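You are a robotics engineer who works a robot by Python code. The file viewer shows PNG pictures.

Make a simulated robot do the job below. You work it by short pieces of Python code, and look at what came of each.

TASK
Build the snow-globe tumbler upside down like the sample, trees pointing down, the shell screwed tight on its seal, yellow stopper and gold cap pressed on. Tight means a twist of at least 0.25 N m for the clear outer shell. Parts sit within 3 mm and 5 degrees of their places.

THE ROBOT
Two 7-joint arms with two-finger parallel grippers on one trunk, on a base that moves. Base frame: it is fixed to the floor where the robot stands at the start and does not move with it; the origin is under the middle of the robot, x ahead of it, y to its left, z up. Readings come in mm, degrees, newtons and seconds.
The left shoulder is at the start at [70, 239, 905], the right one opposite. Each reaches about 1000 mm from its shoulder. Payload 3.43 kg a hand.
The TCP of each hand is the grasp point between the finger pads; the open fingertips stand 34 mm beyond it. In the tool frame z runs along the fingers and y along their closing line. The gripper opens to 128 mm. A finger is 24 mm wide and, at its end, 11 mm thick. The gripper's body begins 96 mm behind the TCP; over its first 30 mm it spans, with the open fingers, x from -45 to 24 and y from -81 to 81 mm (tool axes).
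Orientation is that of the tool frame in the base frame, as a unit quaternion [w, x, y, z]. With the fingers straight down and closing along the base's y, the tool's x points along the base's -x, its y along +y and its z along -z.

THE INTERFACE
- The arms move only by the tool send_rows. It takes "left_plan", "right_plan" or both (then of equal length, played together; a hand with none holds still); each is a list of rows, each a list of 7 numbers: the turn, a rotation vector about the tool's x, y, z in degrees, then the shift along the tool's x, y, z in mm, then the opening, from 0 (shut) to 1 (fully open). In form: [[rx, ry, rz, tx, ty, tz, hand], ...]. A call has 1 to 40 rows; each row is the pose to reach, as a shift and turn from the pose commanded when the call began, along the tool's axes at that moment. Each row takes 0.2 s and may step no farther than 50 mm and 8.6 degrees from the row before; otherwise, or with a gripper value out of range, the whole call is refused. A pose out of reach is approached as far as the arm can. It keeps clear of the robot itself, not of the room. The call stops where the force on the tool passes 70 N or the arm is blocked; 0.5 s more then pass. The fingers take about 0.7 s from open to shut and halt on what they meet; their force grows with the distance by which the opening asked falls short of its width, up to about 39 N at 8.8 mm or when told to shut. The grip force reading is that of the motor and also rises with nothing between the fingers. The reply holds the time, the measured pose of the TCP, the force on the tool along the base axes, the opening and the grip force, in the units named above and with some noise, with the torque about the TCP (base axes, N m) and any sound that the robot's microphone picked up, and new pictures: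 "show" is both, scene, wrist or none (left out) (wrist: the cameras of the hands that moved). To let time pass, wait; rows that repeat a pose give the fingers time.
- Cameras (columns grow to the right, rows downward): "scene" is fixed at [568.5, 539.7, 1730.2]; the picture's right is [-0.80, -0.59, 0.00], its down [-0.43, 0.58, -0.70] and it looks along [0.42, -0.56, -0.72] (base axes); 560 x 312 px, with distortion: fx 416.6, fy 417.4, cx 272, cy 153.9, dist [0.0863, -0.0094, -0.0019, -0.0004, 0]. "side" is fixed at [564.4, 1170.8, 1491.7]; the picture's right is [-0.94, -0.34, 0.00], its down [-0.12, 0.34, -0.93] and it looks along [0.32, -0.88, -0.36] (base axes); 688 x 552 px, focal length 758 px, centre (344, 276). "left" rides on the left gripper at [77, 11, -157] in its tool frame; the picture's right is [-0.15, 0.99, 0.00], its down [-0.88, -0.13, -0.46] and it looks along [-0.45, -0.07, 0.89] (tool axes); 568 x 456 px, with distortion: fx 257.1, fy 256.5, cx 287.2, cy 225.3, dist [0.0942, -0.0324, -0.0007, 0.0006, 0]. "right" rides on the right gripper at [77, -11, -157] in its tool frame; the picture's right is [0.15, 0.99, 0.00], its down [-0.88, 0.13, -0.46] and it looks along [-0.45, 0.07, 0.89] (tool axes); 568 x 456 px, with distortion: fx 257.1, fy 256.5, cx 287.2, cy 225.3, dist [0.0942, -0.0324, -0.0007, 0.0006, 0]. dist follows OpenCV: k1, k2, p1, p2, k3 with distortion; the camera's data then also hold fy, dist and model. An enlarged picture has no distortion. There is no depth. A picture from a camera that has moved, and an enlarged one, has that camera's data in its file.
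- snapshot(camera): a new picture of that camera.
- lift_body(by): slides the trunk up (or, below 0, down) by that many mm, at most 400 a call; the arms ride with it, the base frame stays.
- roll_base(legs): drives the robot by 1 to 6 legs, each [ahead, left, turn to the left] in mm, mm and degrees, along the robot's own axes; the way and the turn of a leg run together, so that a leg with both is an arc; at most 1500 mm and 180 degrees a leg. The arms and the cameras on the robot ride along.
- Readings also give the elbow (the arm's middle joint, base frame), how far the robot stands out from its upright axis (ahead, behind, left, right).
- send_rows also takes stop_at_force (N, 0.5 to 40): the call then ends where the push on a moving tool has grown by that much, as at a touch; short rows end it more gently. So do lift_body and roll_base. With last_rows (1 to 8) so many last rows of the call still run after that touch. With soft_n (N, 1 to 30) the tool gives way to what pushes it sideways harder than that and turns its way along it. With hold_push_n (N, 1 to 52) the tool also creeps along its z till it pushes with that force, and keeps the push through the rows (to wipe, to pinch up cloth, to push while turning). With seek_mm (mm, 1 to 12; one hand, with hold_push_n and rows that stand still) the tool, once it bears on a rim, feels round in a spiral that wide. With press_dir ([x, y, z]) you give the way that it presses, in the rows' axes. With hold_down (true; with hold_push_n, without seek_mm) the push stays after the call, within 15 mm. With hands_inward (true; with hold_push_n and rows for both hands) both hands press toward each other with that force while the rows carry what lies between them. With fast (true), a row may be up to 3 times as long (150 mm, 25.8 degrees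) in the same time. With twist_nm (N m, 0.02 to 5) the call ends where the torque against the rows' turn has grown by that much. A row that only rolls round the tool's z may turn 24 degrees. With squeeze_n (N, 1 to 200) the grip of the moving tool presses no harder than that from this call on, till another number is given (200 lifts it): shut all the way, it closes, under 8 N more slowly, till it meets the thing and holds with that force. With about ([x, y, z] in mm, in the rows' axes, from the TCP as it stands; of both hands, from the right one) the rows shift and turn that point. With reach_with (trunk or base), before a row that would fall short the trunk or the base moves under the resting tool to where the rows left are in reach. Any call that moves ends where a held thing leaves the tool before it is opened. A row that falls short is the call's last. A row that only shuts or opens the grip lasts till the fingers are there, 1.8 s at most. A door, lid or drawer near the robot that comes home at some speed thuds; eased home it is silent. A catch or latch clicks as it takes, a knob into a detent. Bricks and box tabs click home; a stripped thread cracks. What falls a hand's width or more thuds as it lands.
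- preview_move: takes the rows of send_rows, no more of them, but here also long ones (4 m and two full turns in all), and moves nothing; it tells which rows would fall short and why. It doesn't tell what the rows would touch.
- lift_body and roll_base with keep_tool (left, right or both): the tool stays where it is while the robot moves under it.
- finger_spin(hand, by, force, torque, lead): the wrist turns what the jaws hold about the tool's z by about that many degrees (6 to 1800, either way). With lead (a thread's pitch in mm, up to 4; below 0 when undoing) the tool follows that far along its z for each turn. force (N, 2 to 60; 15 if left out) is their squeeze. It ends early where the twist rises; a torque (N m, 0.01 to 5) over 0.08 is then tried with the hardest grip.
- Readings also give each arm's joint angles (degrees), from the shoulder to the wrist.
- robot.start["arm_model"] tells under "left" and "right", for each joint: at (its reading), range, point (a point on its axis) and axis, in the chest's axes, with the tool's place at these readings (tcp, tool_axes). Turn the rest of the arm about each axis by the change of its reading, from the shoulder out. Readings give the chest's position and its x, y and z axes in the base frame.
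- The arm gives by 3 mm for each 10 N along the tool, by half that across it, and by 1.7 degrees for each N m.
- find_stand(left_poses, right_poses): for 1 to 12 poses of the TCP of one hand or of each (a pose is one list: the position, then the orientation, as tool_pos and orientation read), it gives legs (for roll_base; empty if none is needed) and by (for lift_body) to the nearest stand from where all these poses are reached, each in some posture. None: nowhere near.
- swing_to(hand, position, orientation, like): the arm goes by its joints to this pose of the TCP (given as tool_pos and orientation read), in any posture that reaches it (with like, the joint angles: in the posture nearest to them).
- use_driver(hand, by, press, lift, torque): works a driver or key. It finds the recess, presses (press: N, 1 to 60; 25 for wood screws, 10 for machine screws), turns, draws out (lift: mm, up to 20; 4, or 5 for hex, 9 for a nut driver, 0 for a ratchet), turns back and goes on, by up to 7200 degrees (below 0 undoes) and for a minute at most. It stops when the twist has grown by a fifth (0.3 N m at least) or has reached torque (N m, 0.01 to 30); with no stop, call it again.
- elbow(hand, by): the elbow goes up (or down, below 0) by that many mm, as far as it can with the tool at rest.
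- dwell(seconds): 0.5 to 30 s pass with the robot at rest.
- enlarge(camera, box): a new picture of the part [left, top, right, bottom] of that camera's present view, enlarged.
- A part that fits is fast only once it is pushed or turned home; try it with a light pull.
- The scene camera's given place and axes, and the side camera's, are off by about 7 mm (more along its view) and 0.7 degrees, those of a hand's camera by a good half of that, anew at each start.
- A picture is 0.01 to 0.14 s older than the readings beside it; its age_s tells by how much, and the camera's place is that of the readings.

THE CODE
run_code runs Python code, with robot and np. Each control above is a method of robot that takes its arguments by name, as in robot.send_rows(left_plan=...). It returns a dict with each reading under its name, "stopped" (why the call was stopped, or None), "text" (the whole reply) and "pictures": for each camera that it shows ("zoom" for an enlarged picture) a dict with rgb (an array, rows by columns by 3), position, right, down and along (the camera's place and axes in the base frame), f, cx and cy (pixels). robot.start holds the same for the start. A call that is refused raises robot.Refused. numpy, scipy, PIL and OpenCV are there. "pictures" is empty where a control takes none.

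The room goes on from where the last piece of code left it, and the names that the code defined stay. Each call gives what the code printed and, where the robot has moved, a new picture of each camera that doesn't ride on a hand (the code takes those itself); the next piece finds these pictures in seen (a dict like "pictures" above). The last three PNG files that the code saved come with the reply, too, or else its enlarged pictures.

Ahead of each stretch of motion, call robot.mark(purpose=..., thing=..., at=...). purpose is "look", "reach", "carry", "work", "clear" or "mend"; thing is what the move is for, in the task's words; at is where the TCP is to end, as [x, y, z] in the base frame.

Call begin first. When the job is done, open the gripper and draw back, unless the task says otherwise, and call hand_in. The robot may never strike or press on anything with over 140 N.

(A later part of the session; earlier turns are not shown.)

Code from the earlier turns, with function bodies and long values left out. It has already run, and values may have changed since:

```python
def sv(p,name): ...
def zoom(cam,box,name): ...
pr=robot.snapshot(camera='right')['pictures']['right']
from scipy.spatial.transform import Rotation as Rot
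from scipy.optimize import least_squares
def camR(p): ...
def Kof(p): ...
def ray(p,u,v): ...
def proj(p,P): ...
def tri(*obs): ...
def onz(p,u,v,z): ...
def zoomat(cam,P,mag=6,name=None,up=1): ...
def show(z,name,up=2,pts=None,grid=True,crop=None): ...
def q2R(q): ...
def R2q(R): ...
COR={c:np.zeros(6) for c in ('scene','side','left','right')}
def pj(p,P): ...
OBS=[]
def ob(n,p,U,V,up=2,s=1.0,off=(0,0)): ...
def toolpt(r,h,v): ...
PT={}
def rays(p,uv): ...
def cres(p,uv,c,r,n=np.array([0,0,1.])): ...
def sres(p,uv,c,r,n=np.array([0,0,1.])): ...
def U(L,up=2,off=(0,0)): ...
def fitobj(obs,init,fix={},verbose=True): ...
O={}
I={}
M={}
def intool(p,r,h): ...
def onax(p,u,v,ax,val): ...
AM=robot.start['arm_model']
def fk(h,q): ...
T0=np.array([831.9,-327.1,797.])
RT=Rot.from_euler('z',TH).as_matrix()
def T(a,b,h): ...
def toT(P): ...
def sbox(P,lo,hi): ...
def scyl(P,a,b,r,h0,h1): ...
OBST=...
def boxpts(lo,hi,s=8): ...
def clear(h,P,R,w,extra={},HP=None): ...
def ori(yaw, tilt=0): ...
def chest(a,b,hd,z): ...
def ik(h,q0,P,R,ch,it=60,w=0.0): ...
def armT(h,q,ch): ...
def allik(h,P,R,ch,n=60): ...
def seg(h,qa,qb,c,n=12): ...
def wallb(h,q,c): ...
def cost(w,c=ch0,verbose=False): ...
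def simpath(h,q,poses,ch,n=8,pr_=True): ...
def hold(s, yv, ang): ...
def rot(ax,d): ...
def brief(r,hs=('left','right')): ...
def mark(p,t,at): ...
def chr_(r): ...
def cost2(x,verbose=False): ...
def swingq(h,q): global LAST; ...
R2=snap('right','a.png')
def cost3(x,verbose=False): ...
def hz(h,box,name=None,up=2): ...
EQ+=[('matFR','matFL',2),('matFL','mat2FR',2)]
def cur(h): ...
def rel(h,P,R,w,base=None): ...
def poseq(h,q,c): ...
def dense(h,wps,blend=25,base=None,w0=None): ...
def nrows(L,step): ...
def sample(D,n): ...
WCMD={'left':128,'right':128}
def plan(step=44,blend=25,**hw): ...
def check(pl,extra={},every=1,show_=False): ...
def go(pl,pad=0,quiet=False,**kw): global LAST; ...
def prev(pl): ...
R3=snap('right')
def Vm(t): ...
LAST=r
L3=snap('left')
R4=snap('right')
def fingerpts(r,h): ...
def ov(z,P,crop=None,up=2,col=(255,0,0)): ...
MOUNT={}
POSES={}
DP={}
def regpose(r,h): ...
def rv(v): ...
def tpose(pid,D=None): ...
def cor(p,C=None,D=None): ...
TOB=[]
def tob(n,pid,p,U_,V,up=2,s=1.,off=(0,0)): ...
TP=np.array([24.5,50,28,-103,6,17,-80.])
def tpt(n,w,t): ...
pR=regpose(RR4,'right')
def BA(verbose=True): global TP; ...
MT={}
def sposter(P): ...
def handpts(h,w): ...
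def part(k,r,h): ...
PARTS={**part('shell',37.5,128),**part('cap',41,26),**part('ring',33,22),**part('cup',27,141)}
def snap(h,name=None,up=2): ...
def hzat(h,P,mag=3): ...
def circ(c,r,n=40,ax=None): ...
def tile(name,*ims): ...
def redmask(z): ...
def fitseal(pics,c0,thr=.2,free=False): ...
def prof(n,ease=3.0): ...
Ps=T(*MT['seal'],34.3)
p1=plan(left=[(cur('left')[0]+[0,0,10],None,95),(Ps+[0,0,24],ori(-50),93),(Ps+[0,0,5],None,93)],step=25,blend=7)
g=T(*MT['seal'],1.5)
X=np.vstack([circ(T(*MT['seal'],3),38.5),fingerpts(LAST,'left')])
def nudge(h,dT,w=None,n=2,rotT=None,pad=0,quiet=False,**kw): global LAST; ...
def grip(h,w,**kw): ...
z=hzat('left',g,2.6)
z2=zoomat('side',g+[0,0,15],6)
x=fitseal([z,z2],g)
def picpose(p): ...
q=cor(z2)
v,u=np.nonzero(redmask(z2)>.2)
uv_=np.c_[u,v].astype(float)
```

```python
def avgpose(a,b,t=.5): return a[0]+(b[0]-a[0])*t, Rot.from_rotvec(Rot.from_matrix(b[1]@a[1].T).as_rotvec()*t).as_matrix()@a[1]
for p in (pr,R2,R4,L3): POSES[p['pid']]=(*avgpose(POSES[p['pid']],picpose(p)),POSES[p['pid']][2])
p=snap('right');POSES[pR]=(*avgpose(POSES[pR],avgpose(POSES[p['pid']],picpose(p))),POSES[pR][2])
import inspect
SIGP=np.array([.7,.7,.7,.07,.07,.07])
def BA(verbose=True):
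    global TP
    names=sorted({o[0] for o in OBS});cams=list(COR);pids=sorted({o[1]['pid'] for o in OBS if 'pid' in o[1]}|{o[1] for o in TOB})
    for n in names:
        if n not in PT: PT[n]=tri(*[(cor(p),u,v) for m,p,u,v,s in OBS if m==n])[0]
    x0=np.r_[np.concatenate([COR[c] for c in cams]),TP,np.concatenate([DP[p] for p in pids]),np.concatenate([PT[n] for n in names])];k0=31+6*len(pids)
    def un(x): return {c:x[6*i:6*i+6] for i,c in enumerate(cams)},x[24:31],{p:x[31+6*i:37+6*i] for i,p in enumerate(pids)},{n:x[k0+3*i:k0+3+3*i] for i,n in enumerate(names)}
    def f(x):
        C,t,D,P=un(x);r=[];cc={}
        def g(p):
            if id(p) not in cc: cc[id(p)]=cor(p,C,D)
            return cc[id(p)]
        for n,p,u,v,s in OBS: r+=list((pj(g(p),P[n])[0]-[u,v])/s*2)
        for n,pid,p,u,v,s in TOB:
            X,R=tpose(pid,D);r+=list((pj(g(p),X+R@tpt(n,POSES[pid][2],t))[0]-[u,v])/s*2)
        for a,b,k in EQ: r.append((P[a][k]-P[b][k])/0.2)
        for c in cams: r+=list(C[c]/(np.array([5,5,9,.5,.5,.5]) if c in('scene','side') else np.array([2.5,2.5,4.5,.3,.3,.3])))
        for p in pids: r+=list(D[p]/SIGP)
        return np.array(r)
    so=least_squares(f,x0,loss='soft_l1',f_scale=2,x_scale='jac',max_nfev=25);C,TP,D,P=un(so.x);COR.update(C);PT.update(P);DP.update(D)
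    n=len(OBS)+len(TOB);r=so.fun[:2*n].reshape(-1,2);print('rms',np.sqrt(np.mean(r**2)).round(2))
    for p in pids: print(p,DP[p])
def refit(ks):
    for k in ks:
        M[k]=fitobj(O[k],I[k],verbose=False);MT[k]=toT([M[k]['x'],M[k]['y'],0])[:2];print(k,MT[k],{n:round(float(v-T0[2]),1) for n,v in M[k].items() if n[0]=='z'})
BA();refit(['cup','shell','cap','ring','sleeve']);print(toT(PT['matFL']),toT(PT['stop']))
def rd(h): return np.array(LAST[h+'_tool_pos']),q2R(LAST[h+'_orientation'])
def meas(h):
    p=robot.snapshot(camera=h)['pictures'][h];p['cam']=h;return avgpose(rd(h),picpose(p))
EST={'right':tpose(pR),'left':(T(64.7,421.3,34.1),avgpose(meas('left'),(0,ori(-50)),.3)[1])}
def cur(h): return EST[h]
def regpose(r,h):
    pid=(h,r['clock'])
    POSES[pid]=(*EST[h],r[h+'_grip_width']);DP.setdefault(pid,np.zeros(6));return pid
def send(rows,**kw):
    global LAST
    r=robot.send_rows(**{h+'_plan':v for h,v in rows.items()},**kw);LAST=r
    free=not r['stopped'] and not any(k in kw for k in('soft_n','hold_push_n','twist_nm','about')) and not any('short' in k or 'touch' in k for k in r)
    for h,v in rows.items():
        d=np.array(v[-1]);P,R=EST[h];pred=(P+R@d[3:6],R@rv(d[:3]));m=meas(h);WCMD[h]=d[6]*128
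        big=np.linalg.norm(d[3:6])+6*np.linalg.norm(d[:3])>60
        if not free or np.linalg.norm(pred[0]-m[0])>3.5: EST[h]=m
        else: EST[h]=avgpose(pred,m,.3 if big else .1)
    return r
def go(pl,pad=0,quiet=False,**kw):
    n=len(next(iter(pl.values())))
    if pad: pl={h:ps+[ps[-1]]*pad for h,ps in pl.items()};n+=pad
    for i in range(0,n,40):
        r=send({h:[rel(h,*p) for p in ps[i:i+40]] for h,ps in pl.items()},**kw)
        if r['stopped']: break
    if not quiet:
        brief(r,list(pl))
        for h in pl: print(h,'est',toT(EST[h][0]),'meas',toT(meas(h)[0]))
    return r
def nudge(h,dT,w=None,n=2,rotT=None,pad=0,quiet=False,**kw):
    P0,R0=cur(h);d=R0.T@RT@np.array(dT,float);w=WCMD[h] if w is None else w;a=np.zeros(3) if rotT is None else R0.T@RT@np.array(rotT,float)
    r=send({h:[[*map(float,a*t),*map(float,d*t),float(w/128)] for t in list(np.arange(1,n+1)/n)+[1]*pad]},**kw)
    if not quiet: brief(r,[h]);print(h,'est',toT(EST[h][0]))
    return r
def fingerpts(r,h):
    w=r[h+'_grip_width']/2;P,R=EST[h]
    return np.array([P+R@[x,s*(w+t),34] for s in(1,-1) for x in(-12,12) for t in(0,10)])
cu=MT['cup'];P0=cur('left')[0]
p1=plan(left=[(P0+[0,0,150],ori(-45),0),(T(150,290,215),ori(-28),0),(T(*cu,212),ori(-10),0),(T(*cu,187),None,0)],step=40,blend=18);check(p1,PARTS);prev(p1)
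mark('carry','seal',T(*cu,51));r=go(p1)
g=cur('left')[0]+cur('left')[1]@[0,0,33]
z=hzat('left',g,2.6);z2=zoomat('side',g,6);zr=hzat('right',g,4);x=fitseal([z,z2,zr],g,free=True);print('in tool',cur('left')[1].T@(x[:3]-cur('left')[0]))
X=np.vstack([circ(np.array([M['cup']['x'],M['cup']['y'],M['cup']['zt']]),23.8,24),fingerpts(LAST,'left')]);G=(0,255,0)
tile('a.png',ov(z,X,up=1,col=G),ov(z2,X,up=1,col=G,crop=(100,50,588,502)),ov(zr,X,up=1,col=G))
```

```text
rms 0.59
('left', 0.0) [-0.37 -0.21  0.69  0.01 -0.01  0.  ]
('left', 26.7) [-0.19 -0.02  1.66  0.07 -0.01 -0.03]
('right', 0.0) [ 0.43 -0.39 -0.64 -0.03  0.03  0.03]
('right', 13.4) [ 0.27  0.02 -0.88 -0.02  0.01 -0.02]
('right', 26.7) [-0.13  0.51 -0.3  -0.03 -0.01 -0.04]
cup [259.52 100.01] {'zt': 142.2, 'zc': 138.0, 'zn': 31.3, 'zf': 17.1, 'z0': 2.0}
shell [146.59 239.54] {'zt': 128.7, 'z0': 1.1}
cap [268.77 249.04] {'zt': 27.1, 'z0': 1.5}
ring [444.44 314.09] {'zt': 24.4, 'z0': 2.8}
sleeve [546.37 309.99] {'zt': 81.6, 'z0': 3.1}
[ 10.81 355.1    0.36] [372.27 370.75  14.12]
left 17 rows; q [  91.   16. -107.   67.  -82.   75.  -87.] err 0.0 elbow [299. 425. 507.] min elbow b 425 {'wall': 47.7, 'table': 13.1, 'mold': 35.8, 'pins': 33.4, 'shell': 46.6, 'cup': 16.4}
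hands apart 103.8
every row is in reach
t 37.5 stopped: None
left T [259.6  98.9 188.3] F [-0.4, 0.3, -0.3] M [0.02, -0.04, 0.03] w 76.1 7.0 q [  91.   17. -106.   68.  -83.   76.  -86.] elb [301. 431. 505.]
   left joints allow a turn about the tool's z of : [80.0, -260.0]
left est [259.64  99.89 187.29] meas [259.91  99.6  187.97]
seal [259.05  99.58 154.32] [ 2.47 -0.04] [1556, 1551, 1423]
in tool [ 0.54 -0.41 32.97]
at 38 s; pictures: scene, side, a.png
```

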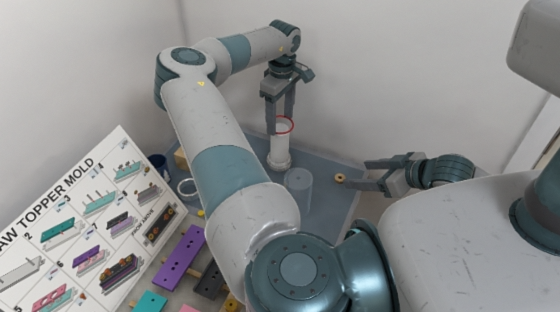

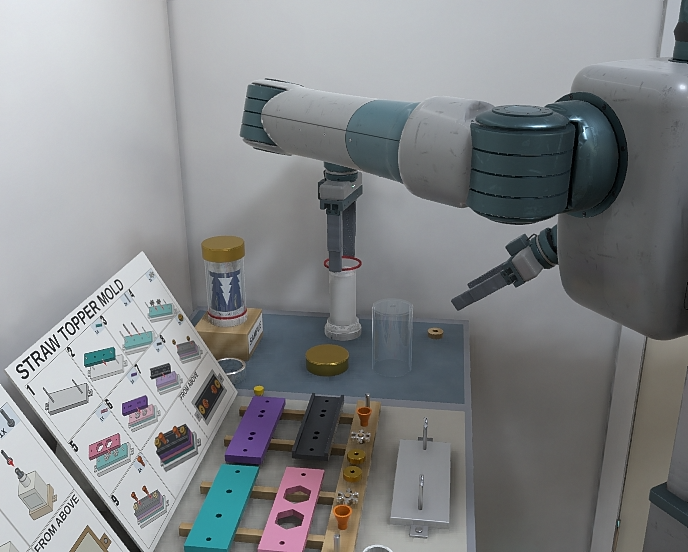

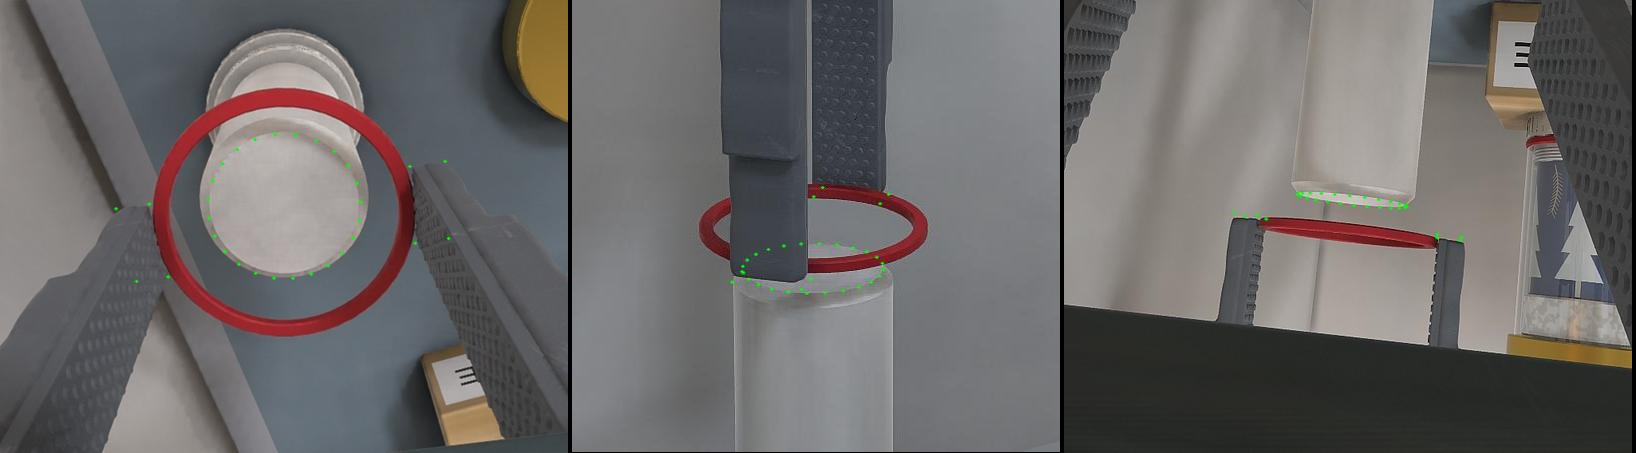

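```python
p1=plan(left=[(T(cu[0]+.5,cu[1]+.2,69),ori(-10),0)],step=32);check(p1,PARTS);prev(p1)
r=go(p1)
g=cur('left')[0]+cur('left')[1]@[0,0,33]
z=zoomat('scene',g,6);z2=zoomat('side',g,6);zr=hzat('right',g,5);x=fitseal([z,z2,zr],g,free=True);print('in tool',cur('left')[1].T@(x[:3]-cur('left')[0]))
CUP=lambda zk:np.array([M['cup']['x'],M['cup']['y'],M['cup'][zk]])
X=circ(CUP('zf'),38.2,24)
tile('a.png',ov(z2,X,up=2,col=G,crop=(194,176,494,406)),ov(zr,X,up=2,col=G,crop=(94,108,474,338)))
```

```text
left 7 rows; q [  81.   14. -108.   59.  -87.   68.  -89.] err 0.0 elbow [284. 415. 432.] min elbow b 415 {'wall': 47.5, 'table': 35.0, 'cap': 59.0, 'cup': 10.8}
hands apart 178.4
every row is in reach
t 39.3 stopped: None
left T [260.3  99.5  71.8] F [0.2, -0.1, 0.0] M [0.0, 0.01, 0.01] w 76.1 7.2 q [  82.   14. -109.   59.  -87.   68.  -89.] elb [286. 417. 436.]
   left joints allow a turn about the tool's z of : [80.0, -260.0]
left est [260.11  99.88  69.61] meas [260.31  99.11  71.02]
seal [260.22  99.47  39.87] [-0.76  0.05] [1557, 1622, 1824]
in tool [-0.16 -0.4  29.74]
at 39 s; pictures: scene, side, a.png
```

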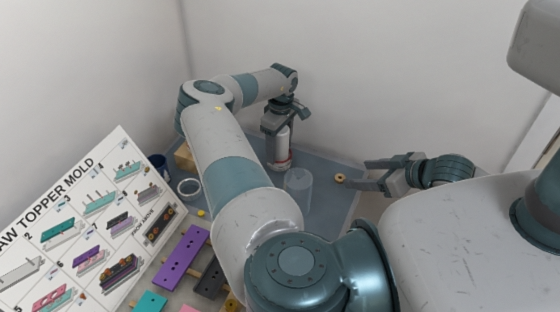

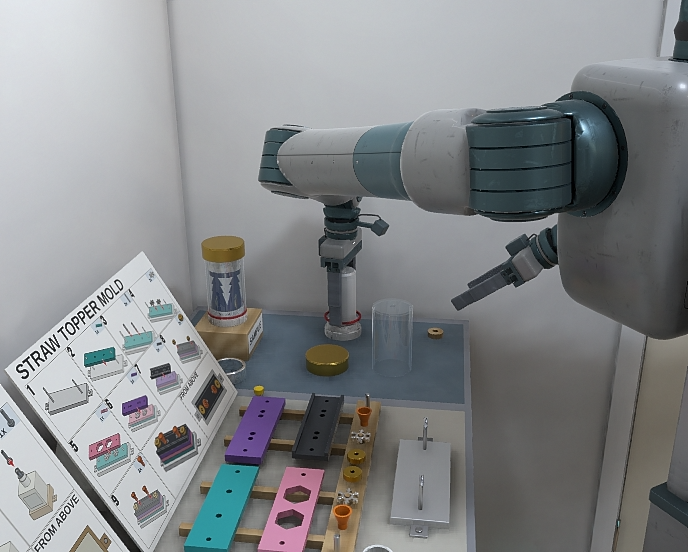

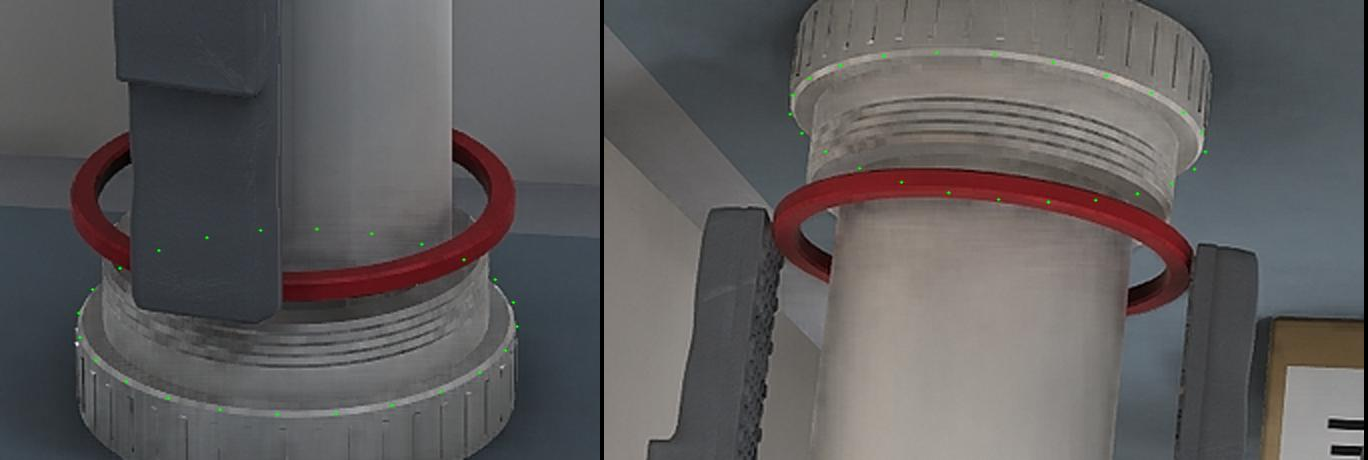

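```python
P0,R0=cur('left');ds=[[-.6,.5,-4],[-.6,.5,-7],[-.6,.5,-10],[-.6,.5,-13],[-.6,.5,-16],[-.6,.5,-18.3],[-.6,.5,-19.5]]
r=go({'left':[(P0+RT@d,R0,0) for d in ds]},stop_at_force=3)
g=T(*cu,20)
z=zoomat('scene',g,6);z2=zoomat('side',g,6);zr=hzat('right',g,5);x=fitseal([z,z2,zr],g,free=True)
tile('a.png',ov(z2,X,up=2,col=G,crop=(194,176,494,406)),ov(zr,X,up=2,col=G,crop=(94,108,474,338)))
```

```text
t 41.2 stopped: None
left T [258.9 100.6  51.6] F [0.8, -0.5, -0.3] M [-0.01, 0.03, 0.01] w 76.0 7.3 q [  80.   13. -109.   58.  -87.   67.  -90.] elb [278. 416. 424.]
   left joints allow a turn about the tool's z of : [80.0, -260.0]
left est [259.49 100.44  50.23] meas [259.33 100.94  51.37]
seal [259.3  100.99  19.69] [-0.99  0.73] [1307, 2839, 1679]
at 41 s; pictures: scene, side, a.png
```

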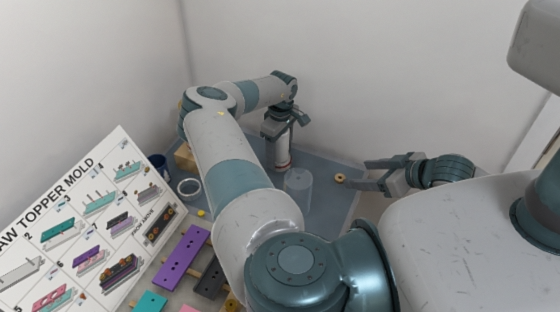

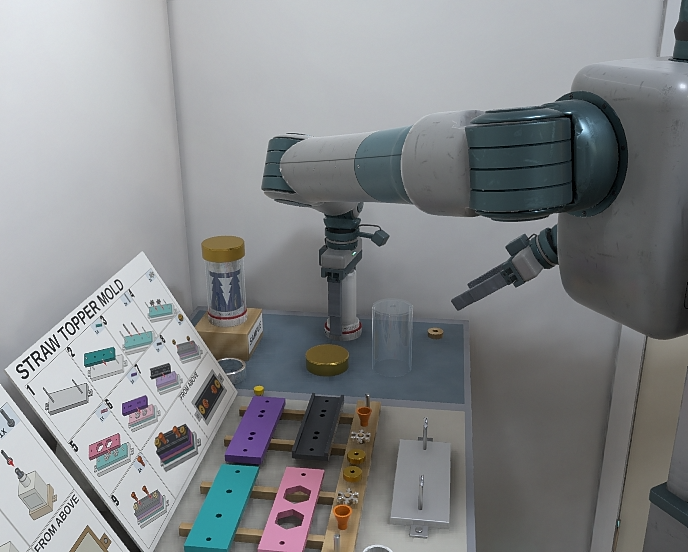

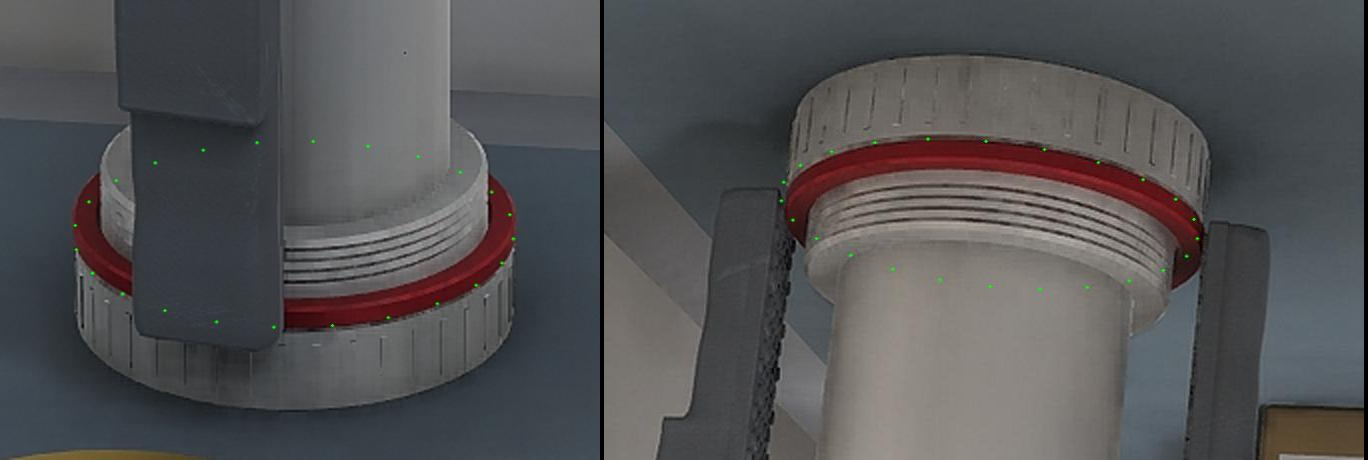

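```python
sl=MT['sleeve'];HP=handpts('left',76);res=[]
for yaw in range(-6,13,2):
    for tilt in range(40,61,5):
        R=ori(yaw,tilt);P=T(*sl,66)-R[:,2]*20
        cs=[clear('left',P-R[:,2]*d,R,76,HP=HP) for d in(-2,30,60)];cc={k:min(x[k] for x in cs) for k in cs[0]};res.append((min(cc.values()),yaw,tilt,cc['poster'],cc['sample'],cc['block']))
res.sort(reverse=True);print(res[:8])
Rs=ori(2,50);Pg=T(*sl,66)-Rs[:,2]*20;P0=cur('left')[0]
WCMD['left']=92
p1=plan(left=[(P0+[0,0,165],None,92),(T(350,250,235),ori(-2,30),76),(Pg-Rs[:,2]*150,Rs,76),(Pg-Rs[:,2]*75,Rs,76)],step=40,blend=18);check(p1,PARTS,show_=True);prev(p1)
```

```text
[(11.1, 2, 40, 11.1, 12.1, 11.2), (10.9, 2, 45, 12.7, 12.1, 10.9), (10.0, 0, 45, 10.0, 14.6, 11.1), (9.7, 0, 50, 11.8, 14.7, 9.7), (9.6, 4, 45, 15.4, 9.6, 10.6), (9.5, 4, 40, 13.4, 9.5, 11.5), (9.2, 2, 50, 14.0, 12.1, 9.2), (9.0, 0, 40, 9.0, 14.6, 11.2)]
0 [  81.   14. -109.   59.  -87.   68.  -90.] [[282.0, 415.0, 429.0], [258.0, 103.0, 302.0], [258.0, 103.0, 66.0]]
3 [  89.   17. -107.   67.  -84.   74.  -87.] [[302.0, 426.0, 492.0], [258.0, 103.0, 404.0], [258.0, 103.0, 168.0]]
6 [  98.   24. -111.   84.  -91.   76.  -73.] [[335.0, 472.0, 550.0], [247.0, 159.0, 457.0], [290.0, 156.0, 225.0]]
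9 [ 104.   32. -121.  104. -109.   81.  -53.] [[363.0, 530.0, 581.0], [231.0, 252.0, 439.0], [348.0, 249.0, 234.0]]
12 [  99.   32. -132.  107. -129.   88.  -39.] [[368.0, 530.0, 545.0], [237.0, 298.0, 338.0], [413.0, 303.0, 181.0]]
15 [  95.   33. -135.   98. -134.   81.  -41.] [[374.0, 538.0, 512.0], [288.0, 303.0, 285.0], [469.0, 310.0, 133.0]]
left 17 rows; q [  94.   34. -135.   97. -134.   81.  -41.] err 0.0 elbow [374. 539. 510.] min elbow b 415 {'poster': 15.0, 'sample': 23.1, 'block': 37.2, 'wall': 48.0, 'table': 28.9, 'cap': 50.3, 'cup': 17.9}
hands apart 175.0
every row is in reach
at 41 s; pictures: scene, side
```

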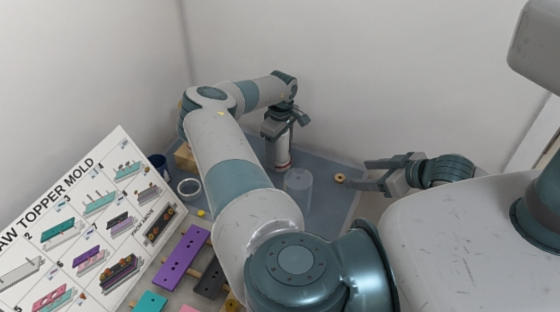

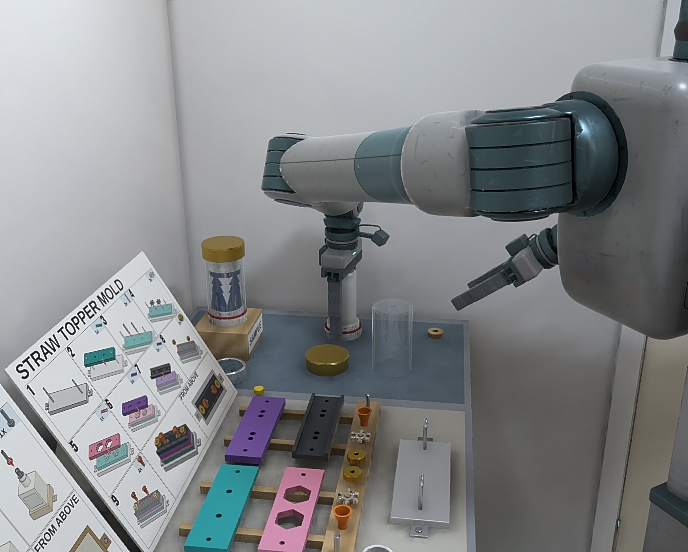

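```python
Rs=ori(1.5,47);Pg=T(*sl,66)-Rs[:,2]*20
mark('clear','seal',P0+[0,0,175]);r=grip('left',94,quiet=True)
p1=plan(left=[(P0+[0,0,180],None,94),(T(345,255,240),ori(-2,30),76),(Pg-Rs[:,2]*160,Rs,76),(Pg-Rs[:,2]*90,Rs,76)],step=38,blend=18);check(p1,PARTS)
mark('reach','tree sleeve',Pg);r=go(p1)
z=hzat('left',T(*sl,60),2);z2=zoomat('side',T(*cu,20),6);zsl=z
X=np.vstack([circ(T(*sl,81.6),30.4,24),circ(T(*sl,2.5),30.4,24),fingerpts(LAST,'left'),PT['pocorner'],PT['potop'],PT['la1'],PT['la3'],PT['po1'],circ(T(*MT['ring'],24.4),33,24)])
show(z,'a.png',2,[(pj(cor(z),X),G)]);tile('b.png',z2['rgb'][176:400,194:494])
```

```text
left 17 rows; q [  96.   35. -133.   99. -132.   80.  -43.] err 0.0 elbow [378. 550. 522.] min elbow b 415 {'poster': 18.5, 'sample': 23.8, 'block': 49.9, 'wall': 48.0, 'table': 28.8, 'cap': 49.3, 'cup': 17.8}
hands apart 174.9
t 46.3 stopped: None
left T [465.9 307.8 142.7] F [-0.1, 0.4, -0.2] M [0.02, -0.02, 0.01] w 77.6 0.1 q [  91.   38. -125.   99. -136.   84.  -47.] elb [384. 567. 497.]
   left joints allow a turn about the tool's z of : [130.0, -250.0]
left est [466.04 307.98 141.43] meas [466.25 308.19 142.37]
at 46 s; pictures: scene, side, a.png, b.png
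```

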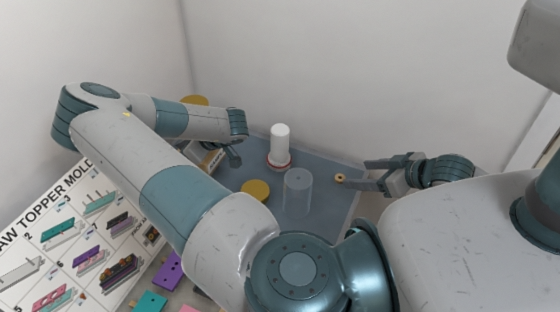

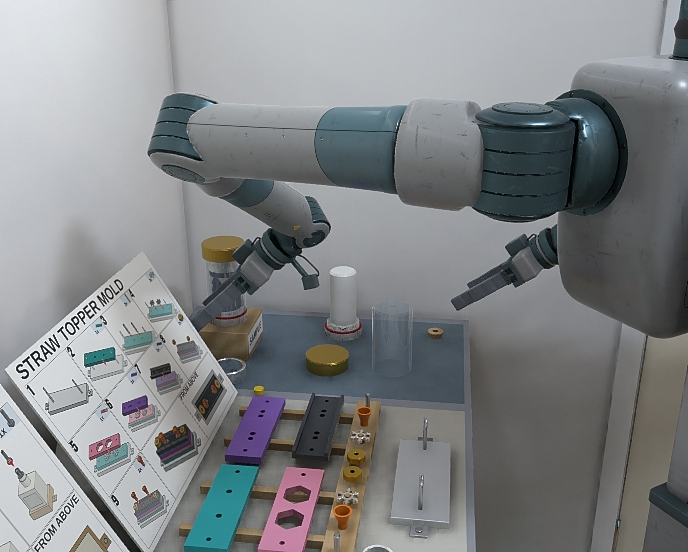

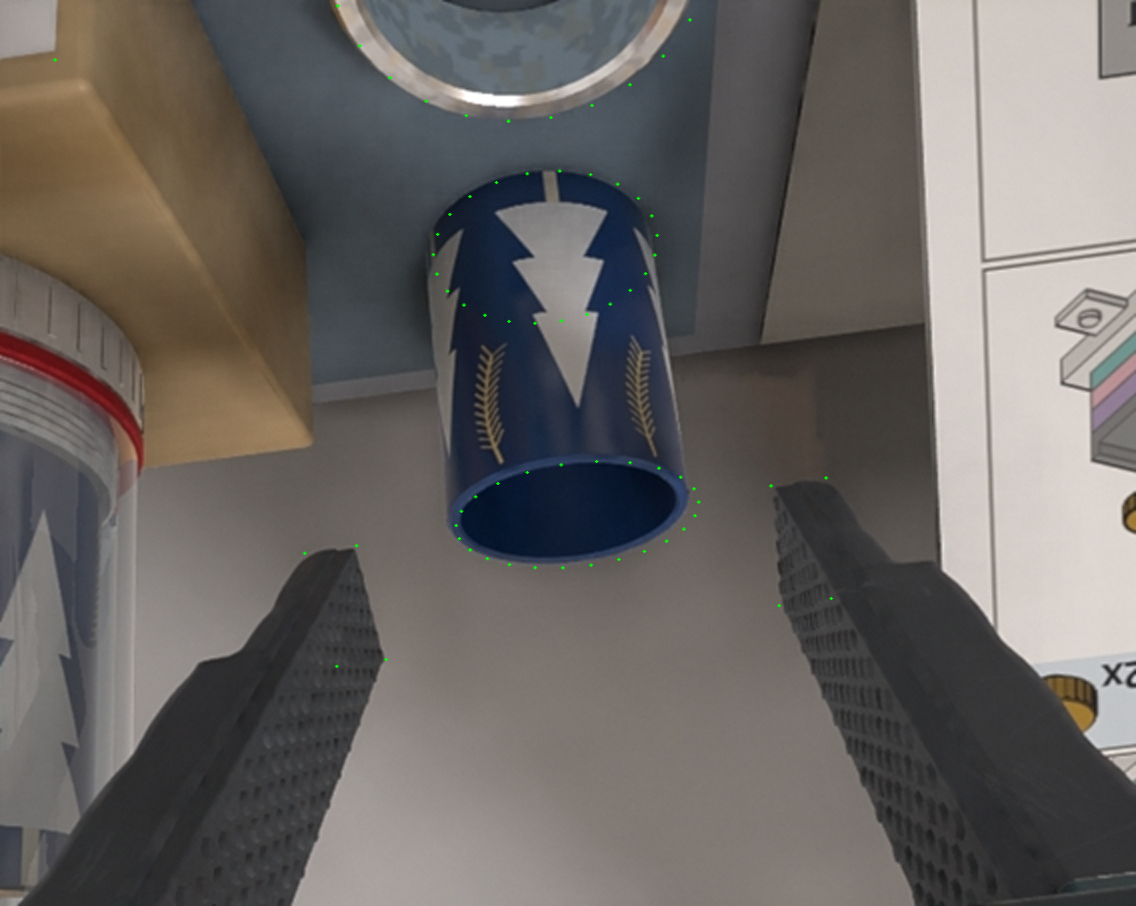

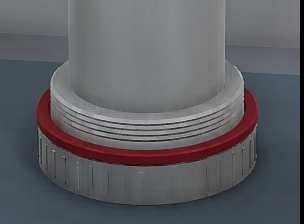

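```python
V=fitobj([(z,U([(446,520),(690,497),(570,563),(570,457)]),'zt','r'),(z,U([(545,170)]),'z0','r'),(z,U([(428,300),(440,430),(659,280),(678,420)]),None,'r')],dict(x=1300,y=90,zt=881,z0=802,r=30.4),dict(r=30.4))
s2=toT([V['x'],V['y'],V['zt']]);print(s2)
Pg=T(sl[0],s2[1],66)-Rs[:,2]*20
p1=plan(left=[(Pg,Rs,76)],step=20);check(p1,PARTS)
r=go(p1,pad=1)
if not r['stopped']: r=grip('left',0,squeeze_n=15)
z=hzat('left',T(*sl,50),2);tile('a.png',z['rgb'],snap('left')['rgb'])
```

```text
{'x': 1299.8, 'y': 88.23, 'zt': 880.85, 'z0': 803.48, 'r': 30.4} rms 0.4
[544.51 308.12  81.05]
left 8 rows; q [  85.   37. -127.   84. -138.   73.  -51.] err 0.0 elbow [383. 566. 460.] min elbow b 566 {'poster': 13.8, 'sample': 10.9, 'block': 9.1, 'back': 58.9, 'table': 47.7}
hands apart 265.0
t 48.5 stopped: None
left T [531.3 308.8  80.7] F [-0.2, -0.8, -0.2] M [-0.02, 0.0, 0.0] w 77.6 0.1 q [  85.   37. -126.   84. -138.   73.  -51.] elb [383. 568. 459.]
   left joints allow a turn about the tool's z of : [130.0, -250.0]
left est [531.7  307.96  79.85] meas [531.59 308.48  80.33]
t 49.7 stopped: None
left T [531.1 308.5  80.6] F [0.0, -0.4, 0.4] M [0.02, -0.01, 0.0] w 60.0 15.4 q [  85.   37. -126.   84. -138.   73.  -52.] elb [381. 568. 458.]
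   left_mean force : [-0.11, 0.04, 0.06]
   right_mean force : [0.09, 0.21, 0.19]
   left joints allow a turn about the tool's z of : [130.0, -250.0]
left est [531.65 307.9   79.88]
at 50 s; pictures: scene, side, a.png
```

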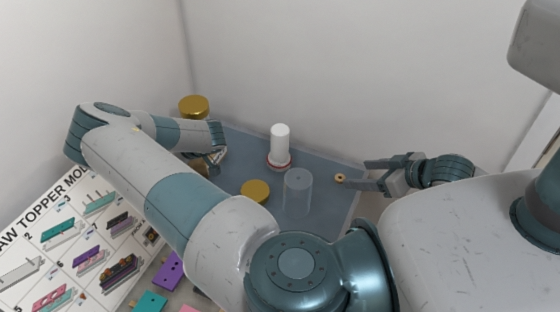

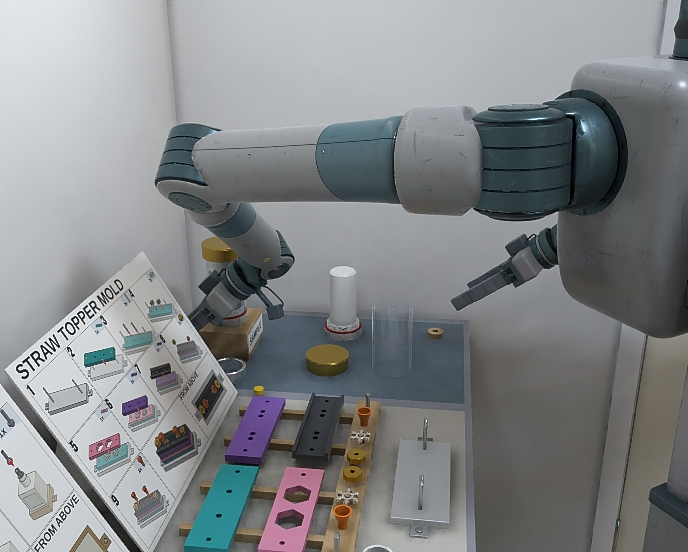

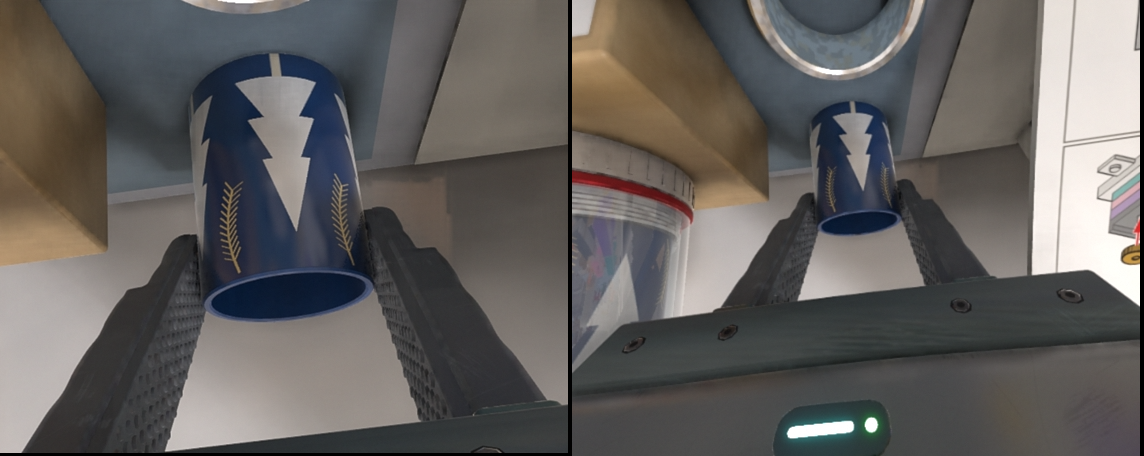

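```python
PL,RL=cur('left');cSL=RL.T@(T(545.6,308.1,41.6)-PL);sL=RL.T@np.array([0,0,-1.]);print(cSL,sL)
c=chr_(LAST);qL=np.array(LAST['left_joint angles']);qR=np.array(LAST['right_joint angles'])
Pout=PL-RL[:,2]*170+[0,0,15];qLo=simpath('left',qL,[('o',Pout,RL)],c,4)
Rr=ori(-10,56);Pab=T(*cu,225)-20*Rr[:,2]
def ang(A,B): return np.degrees(Rot.from_matrix(A.T@B).magnitude())
def hand_over(x):
    az,el,ra,rb=x[:4];s=RT@np.array([np.cos(np.radians(az))*np.cos(np.radians(el)),np.sin(np.radians(az))*np.cos(np.radians(el)),np.sin(np.radians(el))]);cH=T(*x[4:])
    RA=hold(s,rot(s,ra)@np.array([0,0,-1.]),47);RB=hold(-s,rot(s,rb)@np.array([0,0,1.]),56)
    return cH-RA@cSL,RA,cH+25*s-20*RB[:,2],RB,s,cH
def marg(h,q):
    g=np.array(AM[h]['range']);m=np.minimum(q-g[:,0],g[:,1]-q);m[3]+=12;return min(m.min(),abs(q[5]))
rs=np.random.RandomState(1);res=[]
for i in range(220):
    x=rs.uniform([-150,-10,-70,-50,190,200,250],[-80,40,30,50,300,280,330]);PA,RA,PB,RB,s,cH=hand_over(x)
    qa_=simpath('left',qLo,[('a',PA,RA)],c,5,False);qb=simpath('right',qR,[('b',PB,RB)],c,5,False);qb2=simpath('right',qb,[('b',Pab,Rr)],c,5,False)
    m=min(marg('left',qa_),marg('right',qb),marg('right',qb2));eb=min(armT('right',qb,c)[1:3,1].min(),armT('right',qb2,c)[1,1])
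    res.append((ang(RL,RA)+ang(Rr,RB)+5*max(0,25-m)+max(0,135-eb),m,eb,x.round(0),qa_.round(0),qb.round(0),qb2.round(0)))
res.sort(key=lambda t:t[0])
for t in res[:5]: print(np.round(t[:3]),*t[3:])
```

```text
[18.47 -0.18 36.32] [0.73 0.   0.68]
o [  97.   37. -122.  109. -130.   94.  -44.] 0.0 min|j6| 79 [[382.0, 558.0, 533.0], [235.0, 300.0, 372.0]]
[231.  28.  85.] [-138.    3.  -63.   48.  216.  253.  257.] [ 81.  66. -96. 123. -97.  28. -39.] [ 26.  13. -62.  89.  37.  35.  45.] [ 57.  17. -65.  97.  35. -55.  28.]
[233.  21. 105.] [-127.   37.  -69.   32.  285.  235.  270.] [  38.   64.  -57.  106.  -21.   21. -113.] [ 34.  10. -48. 101.  50. -24.  28.] [ 52.  15. -58.  97.  34. -58.  22.]
[238.  19. 107.] [-121.   -9.  -41.    0.  296.  209.  304.] [  86.   62.  -95.  128. -144.   49.   -3.] [ 24.  -4. -28.  98.  57. -35.  58.] [ 52.  14. -57.  97.  34. -59.  22.]
[241.  27.  75.] [-145.   -6.  -69.   47.  200.  267.  305.] [ 91.  63. -93. 122. -84.  47. -44.] [ 13.   4. -48.  96.  26.  32.  47.] [ 60.  18. -69.  97.  35. -53.  32.]
[243.  22. 105.] [-111.   -3.  -64.  -38.  195.  209.  268.] [  80.   53.  -89.  134. -139.   62.   24.] [ 33.   1. -20. 106.  56. -86.  86.] [ 48.  12. -51.  97.  33. -62.  16.]
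at 50 s; pictures: none, as the robot has not moved
```

```python
PA,RA,PB,RB,s,cH=hand_over([-115,3,-55,-15,255,222,275])
p1=plan(left=[(PL+[0,0,10]-RL[:,2]*4,RL,0),(Pout,RL,0),(PA,RA,0)],right=[(PB-RB[:,2]*70,RB,80)],step=32,blend=10)
check(p1,PARTS,show_=True);prev(p1)
mn=1e9
for P,R,w in p1['left'][2:]:
    X=toT(np.vstack([circ(P+R@(cSL+sL*t),30.5,16,R@sL) for t in(-40,0,40)]));d={k:f(X).min() for k,f in {**OBST,**PARTS}.items()};k=min(d,key=d.get);print(k,round(d[k]),end='; ')
```

```text
0 [  86.   38. -126.   86. -138.   74.  -52.] [[384.0, 567.0, 466.0], [354.0, 304.0, 256.0], [527.0, 308.0, 95.0]]
3 [  92.   38. -125.   98. -135.   84.  -49.] [[387.0, 569.0, 502.0], [298.0, 302.0, 315.0], [471.0, 307.0, 154.0]]
6 [  97.   37. -122.  109. -129.   94.  -44.] [[383.0, 561.0, 536.0], [236.0, 301.0, 378.0], [407.0, 305.0, 215.0]]
9 [  97.   42. -115.  114. -127.   88.  -38.] [[394.0, 595.0, 538.0], [239.0, 320.0, 416.0], [382.0, 298.0, 229.0]]
12 [  96.   47. -110.  118. -125.   81.  -30.] [[403.0, 631.0, 533.0], [247.0, 346.0, 442.0], [358.0, 290.0, 241.0]]
15 [  94.   52. -105.  122. -126.   73.  -22.] [[409.0, 667.0, 523.0], [253.0, 375.0, 455.0], [335.0, 283.0, 253.0]]
18 [  91.   57. -101.  126. -129.   64.  -12.] [[411.0, 700.0, 507.0], [256.0, 404.0, 456.0], [311.0, 276.0, 266.0]]
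21 [  86.   61.  -96.  129. -136.   55.    0.] [[410.0, 728.0, 487.0], [254.0, 432.0, 445.0], [287.0, 269.0, 278.0]]
24 [  79.   63.  -92.  132. -146.   48.   14.] [[408.0, 747.0, 464.0], [246.0, 452.0, 427.0], [267.0, 262.0, 288.0]]
left 27 rows; q [  77.   63.  -91.  133. -149.   47.   17.] err 0.0 elbow [407. 750. 459.] min elbow b 561 {'poster': 23.1, 'sample': 11.0, 'block': 18.4, 'table': 57.1}
0 [ 21.  34. -48. 133.  16. -70.  32.] [[-494.0, 181.0, 171.0], [-182.0, 229.0, 291.0], [-7.0, 168.0, 145.0]]
3 [ 22.  31. -45. 132.  24. -71.  37.] [[-475.0, 178.0, 169.0], [-169.0, 214.0, 308.0], [11.0, 170.0, 162.0]]
6 [ 24.  29. -41. 130.  31. -71.  42.] [[-453.0, 177.0, 166.0], [-155.0, 198.0, 324.0], [32.0, 172.0, 182.0]]
9 [ 25.  26. -38. 128.  37. -70.  47.] [[-430.0, 180.0, 162.0], [-141.0, 184.0, 336.0], [52.0, 175.0, 201.0]]
12 [ 26.  22. -35. 126.  42. -70.  52.] [[-408.0, 186.0, 157.0], [-128.0, 171.0, 345.0], [73.0, 177.0, 221.0]]
15 [ 26.  19. -32. 123.  46. -69.  58.] [[-384.0, 195.0, 151.0], [-114.0, 161.0, 351.0], [94.0, 180.0, 241.0]]
18 [ 26.  15. -29. 121.  49. -68.  63.] [[-360.0, 207.0, 146.0], [-100.0, 154.0, 355.0], [114.0, 182.0, 260.0]]
21 [ 26.  11. -26. 119.  51. -67.  69.] [[-335.0, 223.0, 140.0], [-86.0, 150.0, 357.0], [135.0, 184.0, 280.0]]
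24 [ 26.   7. -24. 117.  52. -65.  74.] [[-312.0, 239.0, 137.0], [-72.0, 150.0, 358.0], [153.0, 187.0, 297.0]]
right 27 rows; q [ 26.   6. -24. 117.  52. -65.  75.] err 0.0 elbow [-308.  242.  136.] min elbow b 177 {'shell': 55.0}
hands apart 66.5
every row is in reach
ring 26; block 28; poster 40; poster 45; sample 56; sample 57; sample 58; sample 60; sample 64; sample 69; sample 73; sample 78; sample 84; sample 91; sample 97; sample 103; sample 110; cup 107; cup 105; cup 105; cup 108; cup 112; cup 117; cup 119; cup 120;
at 50 s; pictures: scene, side
```

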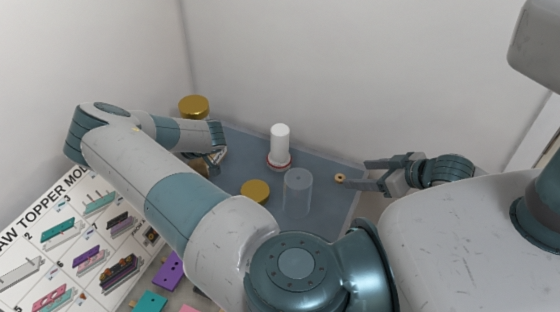

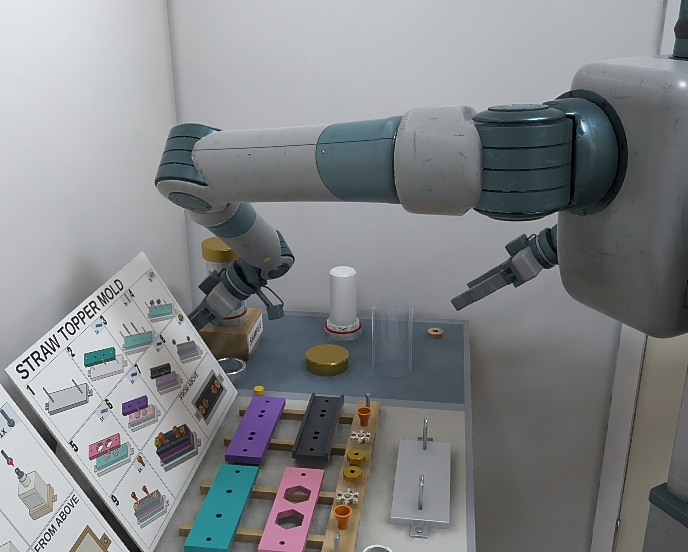

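```python
PA,RA,PB,RB,s,cH=hand_over([-120,3,-60,-15,260,215,275])
p1=plan(left=[(PL+[0,0,10]-RL[:,2]*4,RL,0),(Pout,RL,0),(PA,RA,0)],right=[(PB-RB[:,2]*65,RB,80)],step=34,blend=10)
check(p1,PARTS);t=robot.preview_move(**{h+'_plan':[rel(h,*p) for p in ps] for h,ps in p1.items()})['text'];print(t)
if t.startswith('every'):
    mark('carry','tree sleeve',PA);r=go(p1)
    def sleevepts(cc,ax): return np.vstack([circ(cc+ax*t,30.4,24,ax) for t in(-40,40)])
    P,R=cur('left');X=np.vstack([sleevepts(P+R@cSL,R@sL),fingerpts(LAST,'left'),fingerpts(LAST,'right')])
    zr=hzat('right',cH,2.2);z=hzat('left',cH,2)
    show(zr,'a.png',2,[(pj(cor(zr),X),G)]);tile('b.png',ov(z,X,up=1,col=G))
```

```text
left 25 rows; q [  80.   64.  -91.  126. -132.   38.    3.] err 0.0 elbow [407. 754. 469.] min elbow b 562 {'poster': 23.1, 'sample': 11.0, 'block': 18.6, 'table': 57.9}
right 25 rows; q [ 23.   2. -23. 118.  43. -66.  78.] err 0.0 elbow [-295.  268.  128.] min elbow b 181 {'shell': 53.3}
hands apart 60.9
every row is in reach
t 55.8 stopped: None
left T [272.9 253.6 283. ] F [-0.3, -0.3, -0.6] M [0.01, -0.01, 0.01] w 60.0 14.8 q [  80.   64.  -92.  127. -133.   38.    4.] elb [406. 757. 467.]
right T [164.7 188.1 295.6] F [0.3, 0.6, 0.4] M [0.03, 0.0, -0.02] w 80.2 0.0 q [ 24.   2. -23. 118.  44. -66.  78.] elb [-297.  268.  124.]
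   left joints allow a turn about the tool's z of : [220.0, -240.0]
   right joints allow a turn about the tool's z of : [40.0, -360.0]
left est [273.26 252.48 284.49] meas [273.3  253.08 283.33]
right est [165.21 187.35 296.86] meas [164.98 187.86 296.5 ]
at 56 s; pictures: scene, side, a.png, b.png
```

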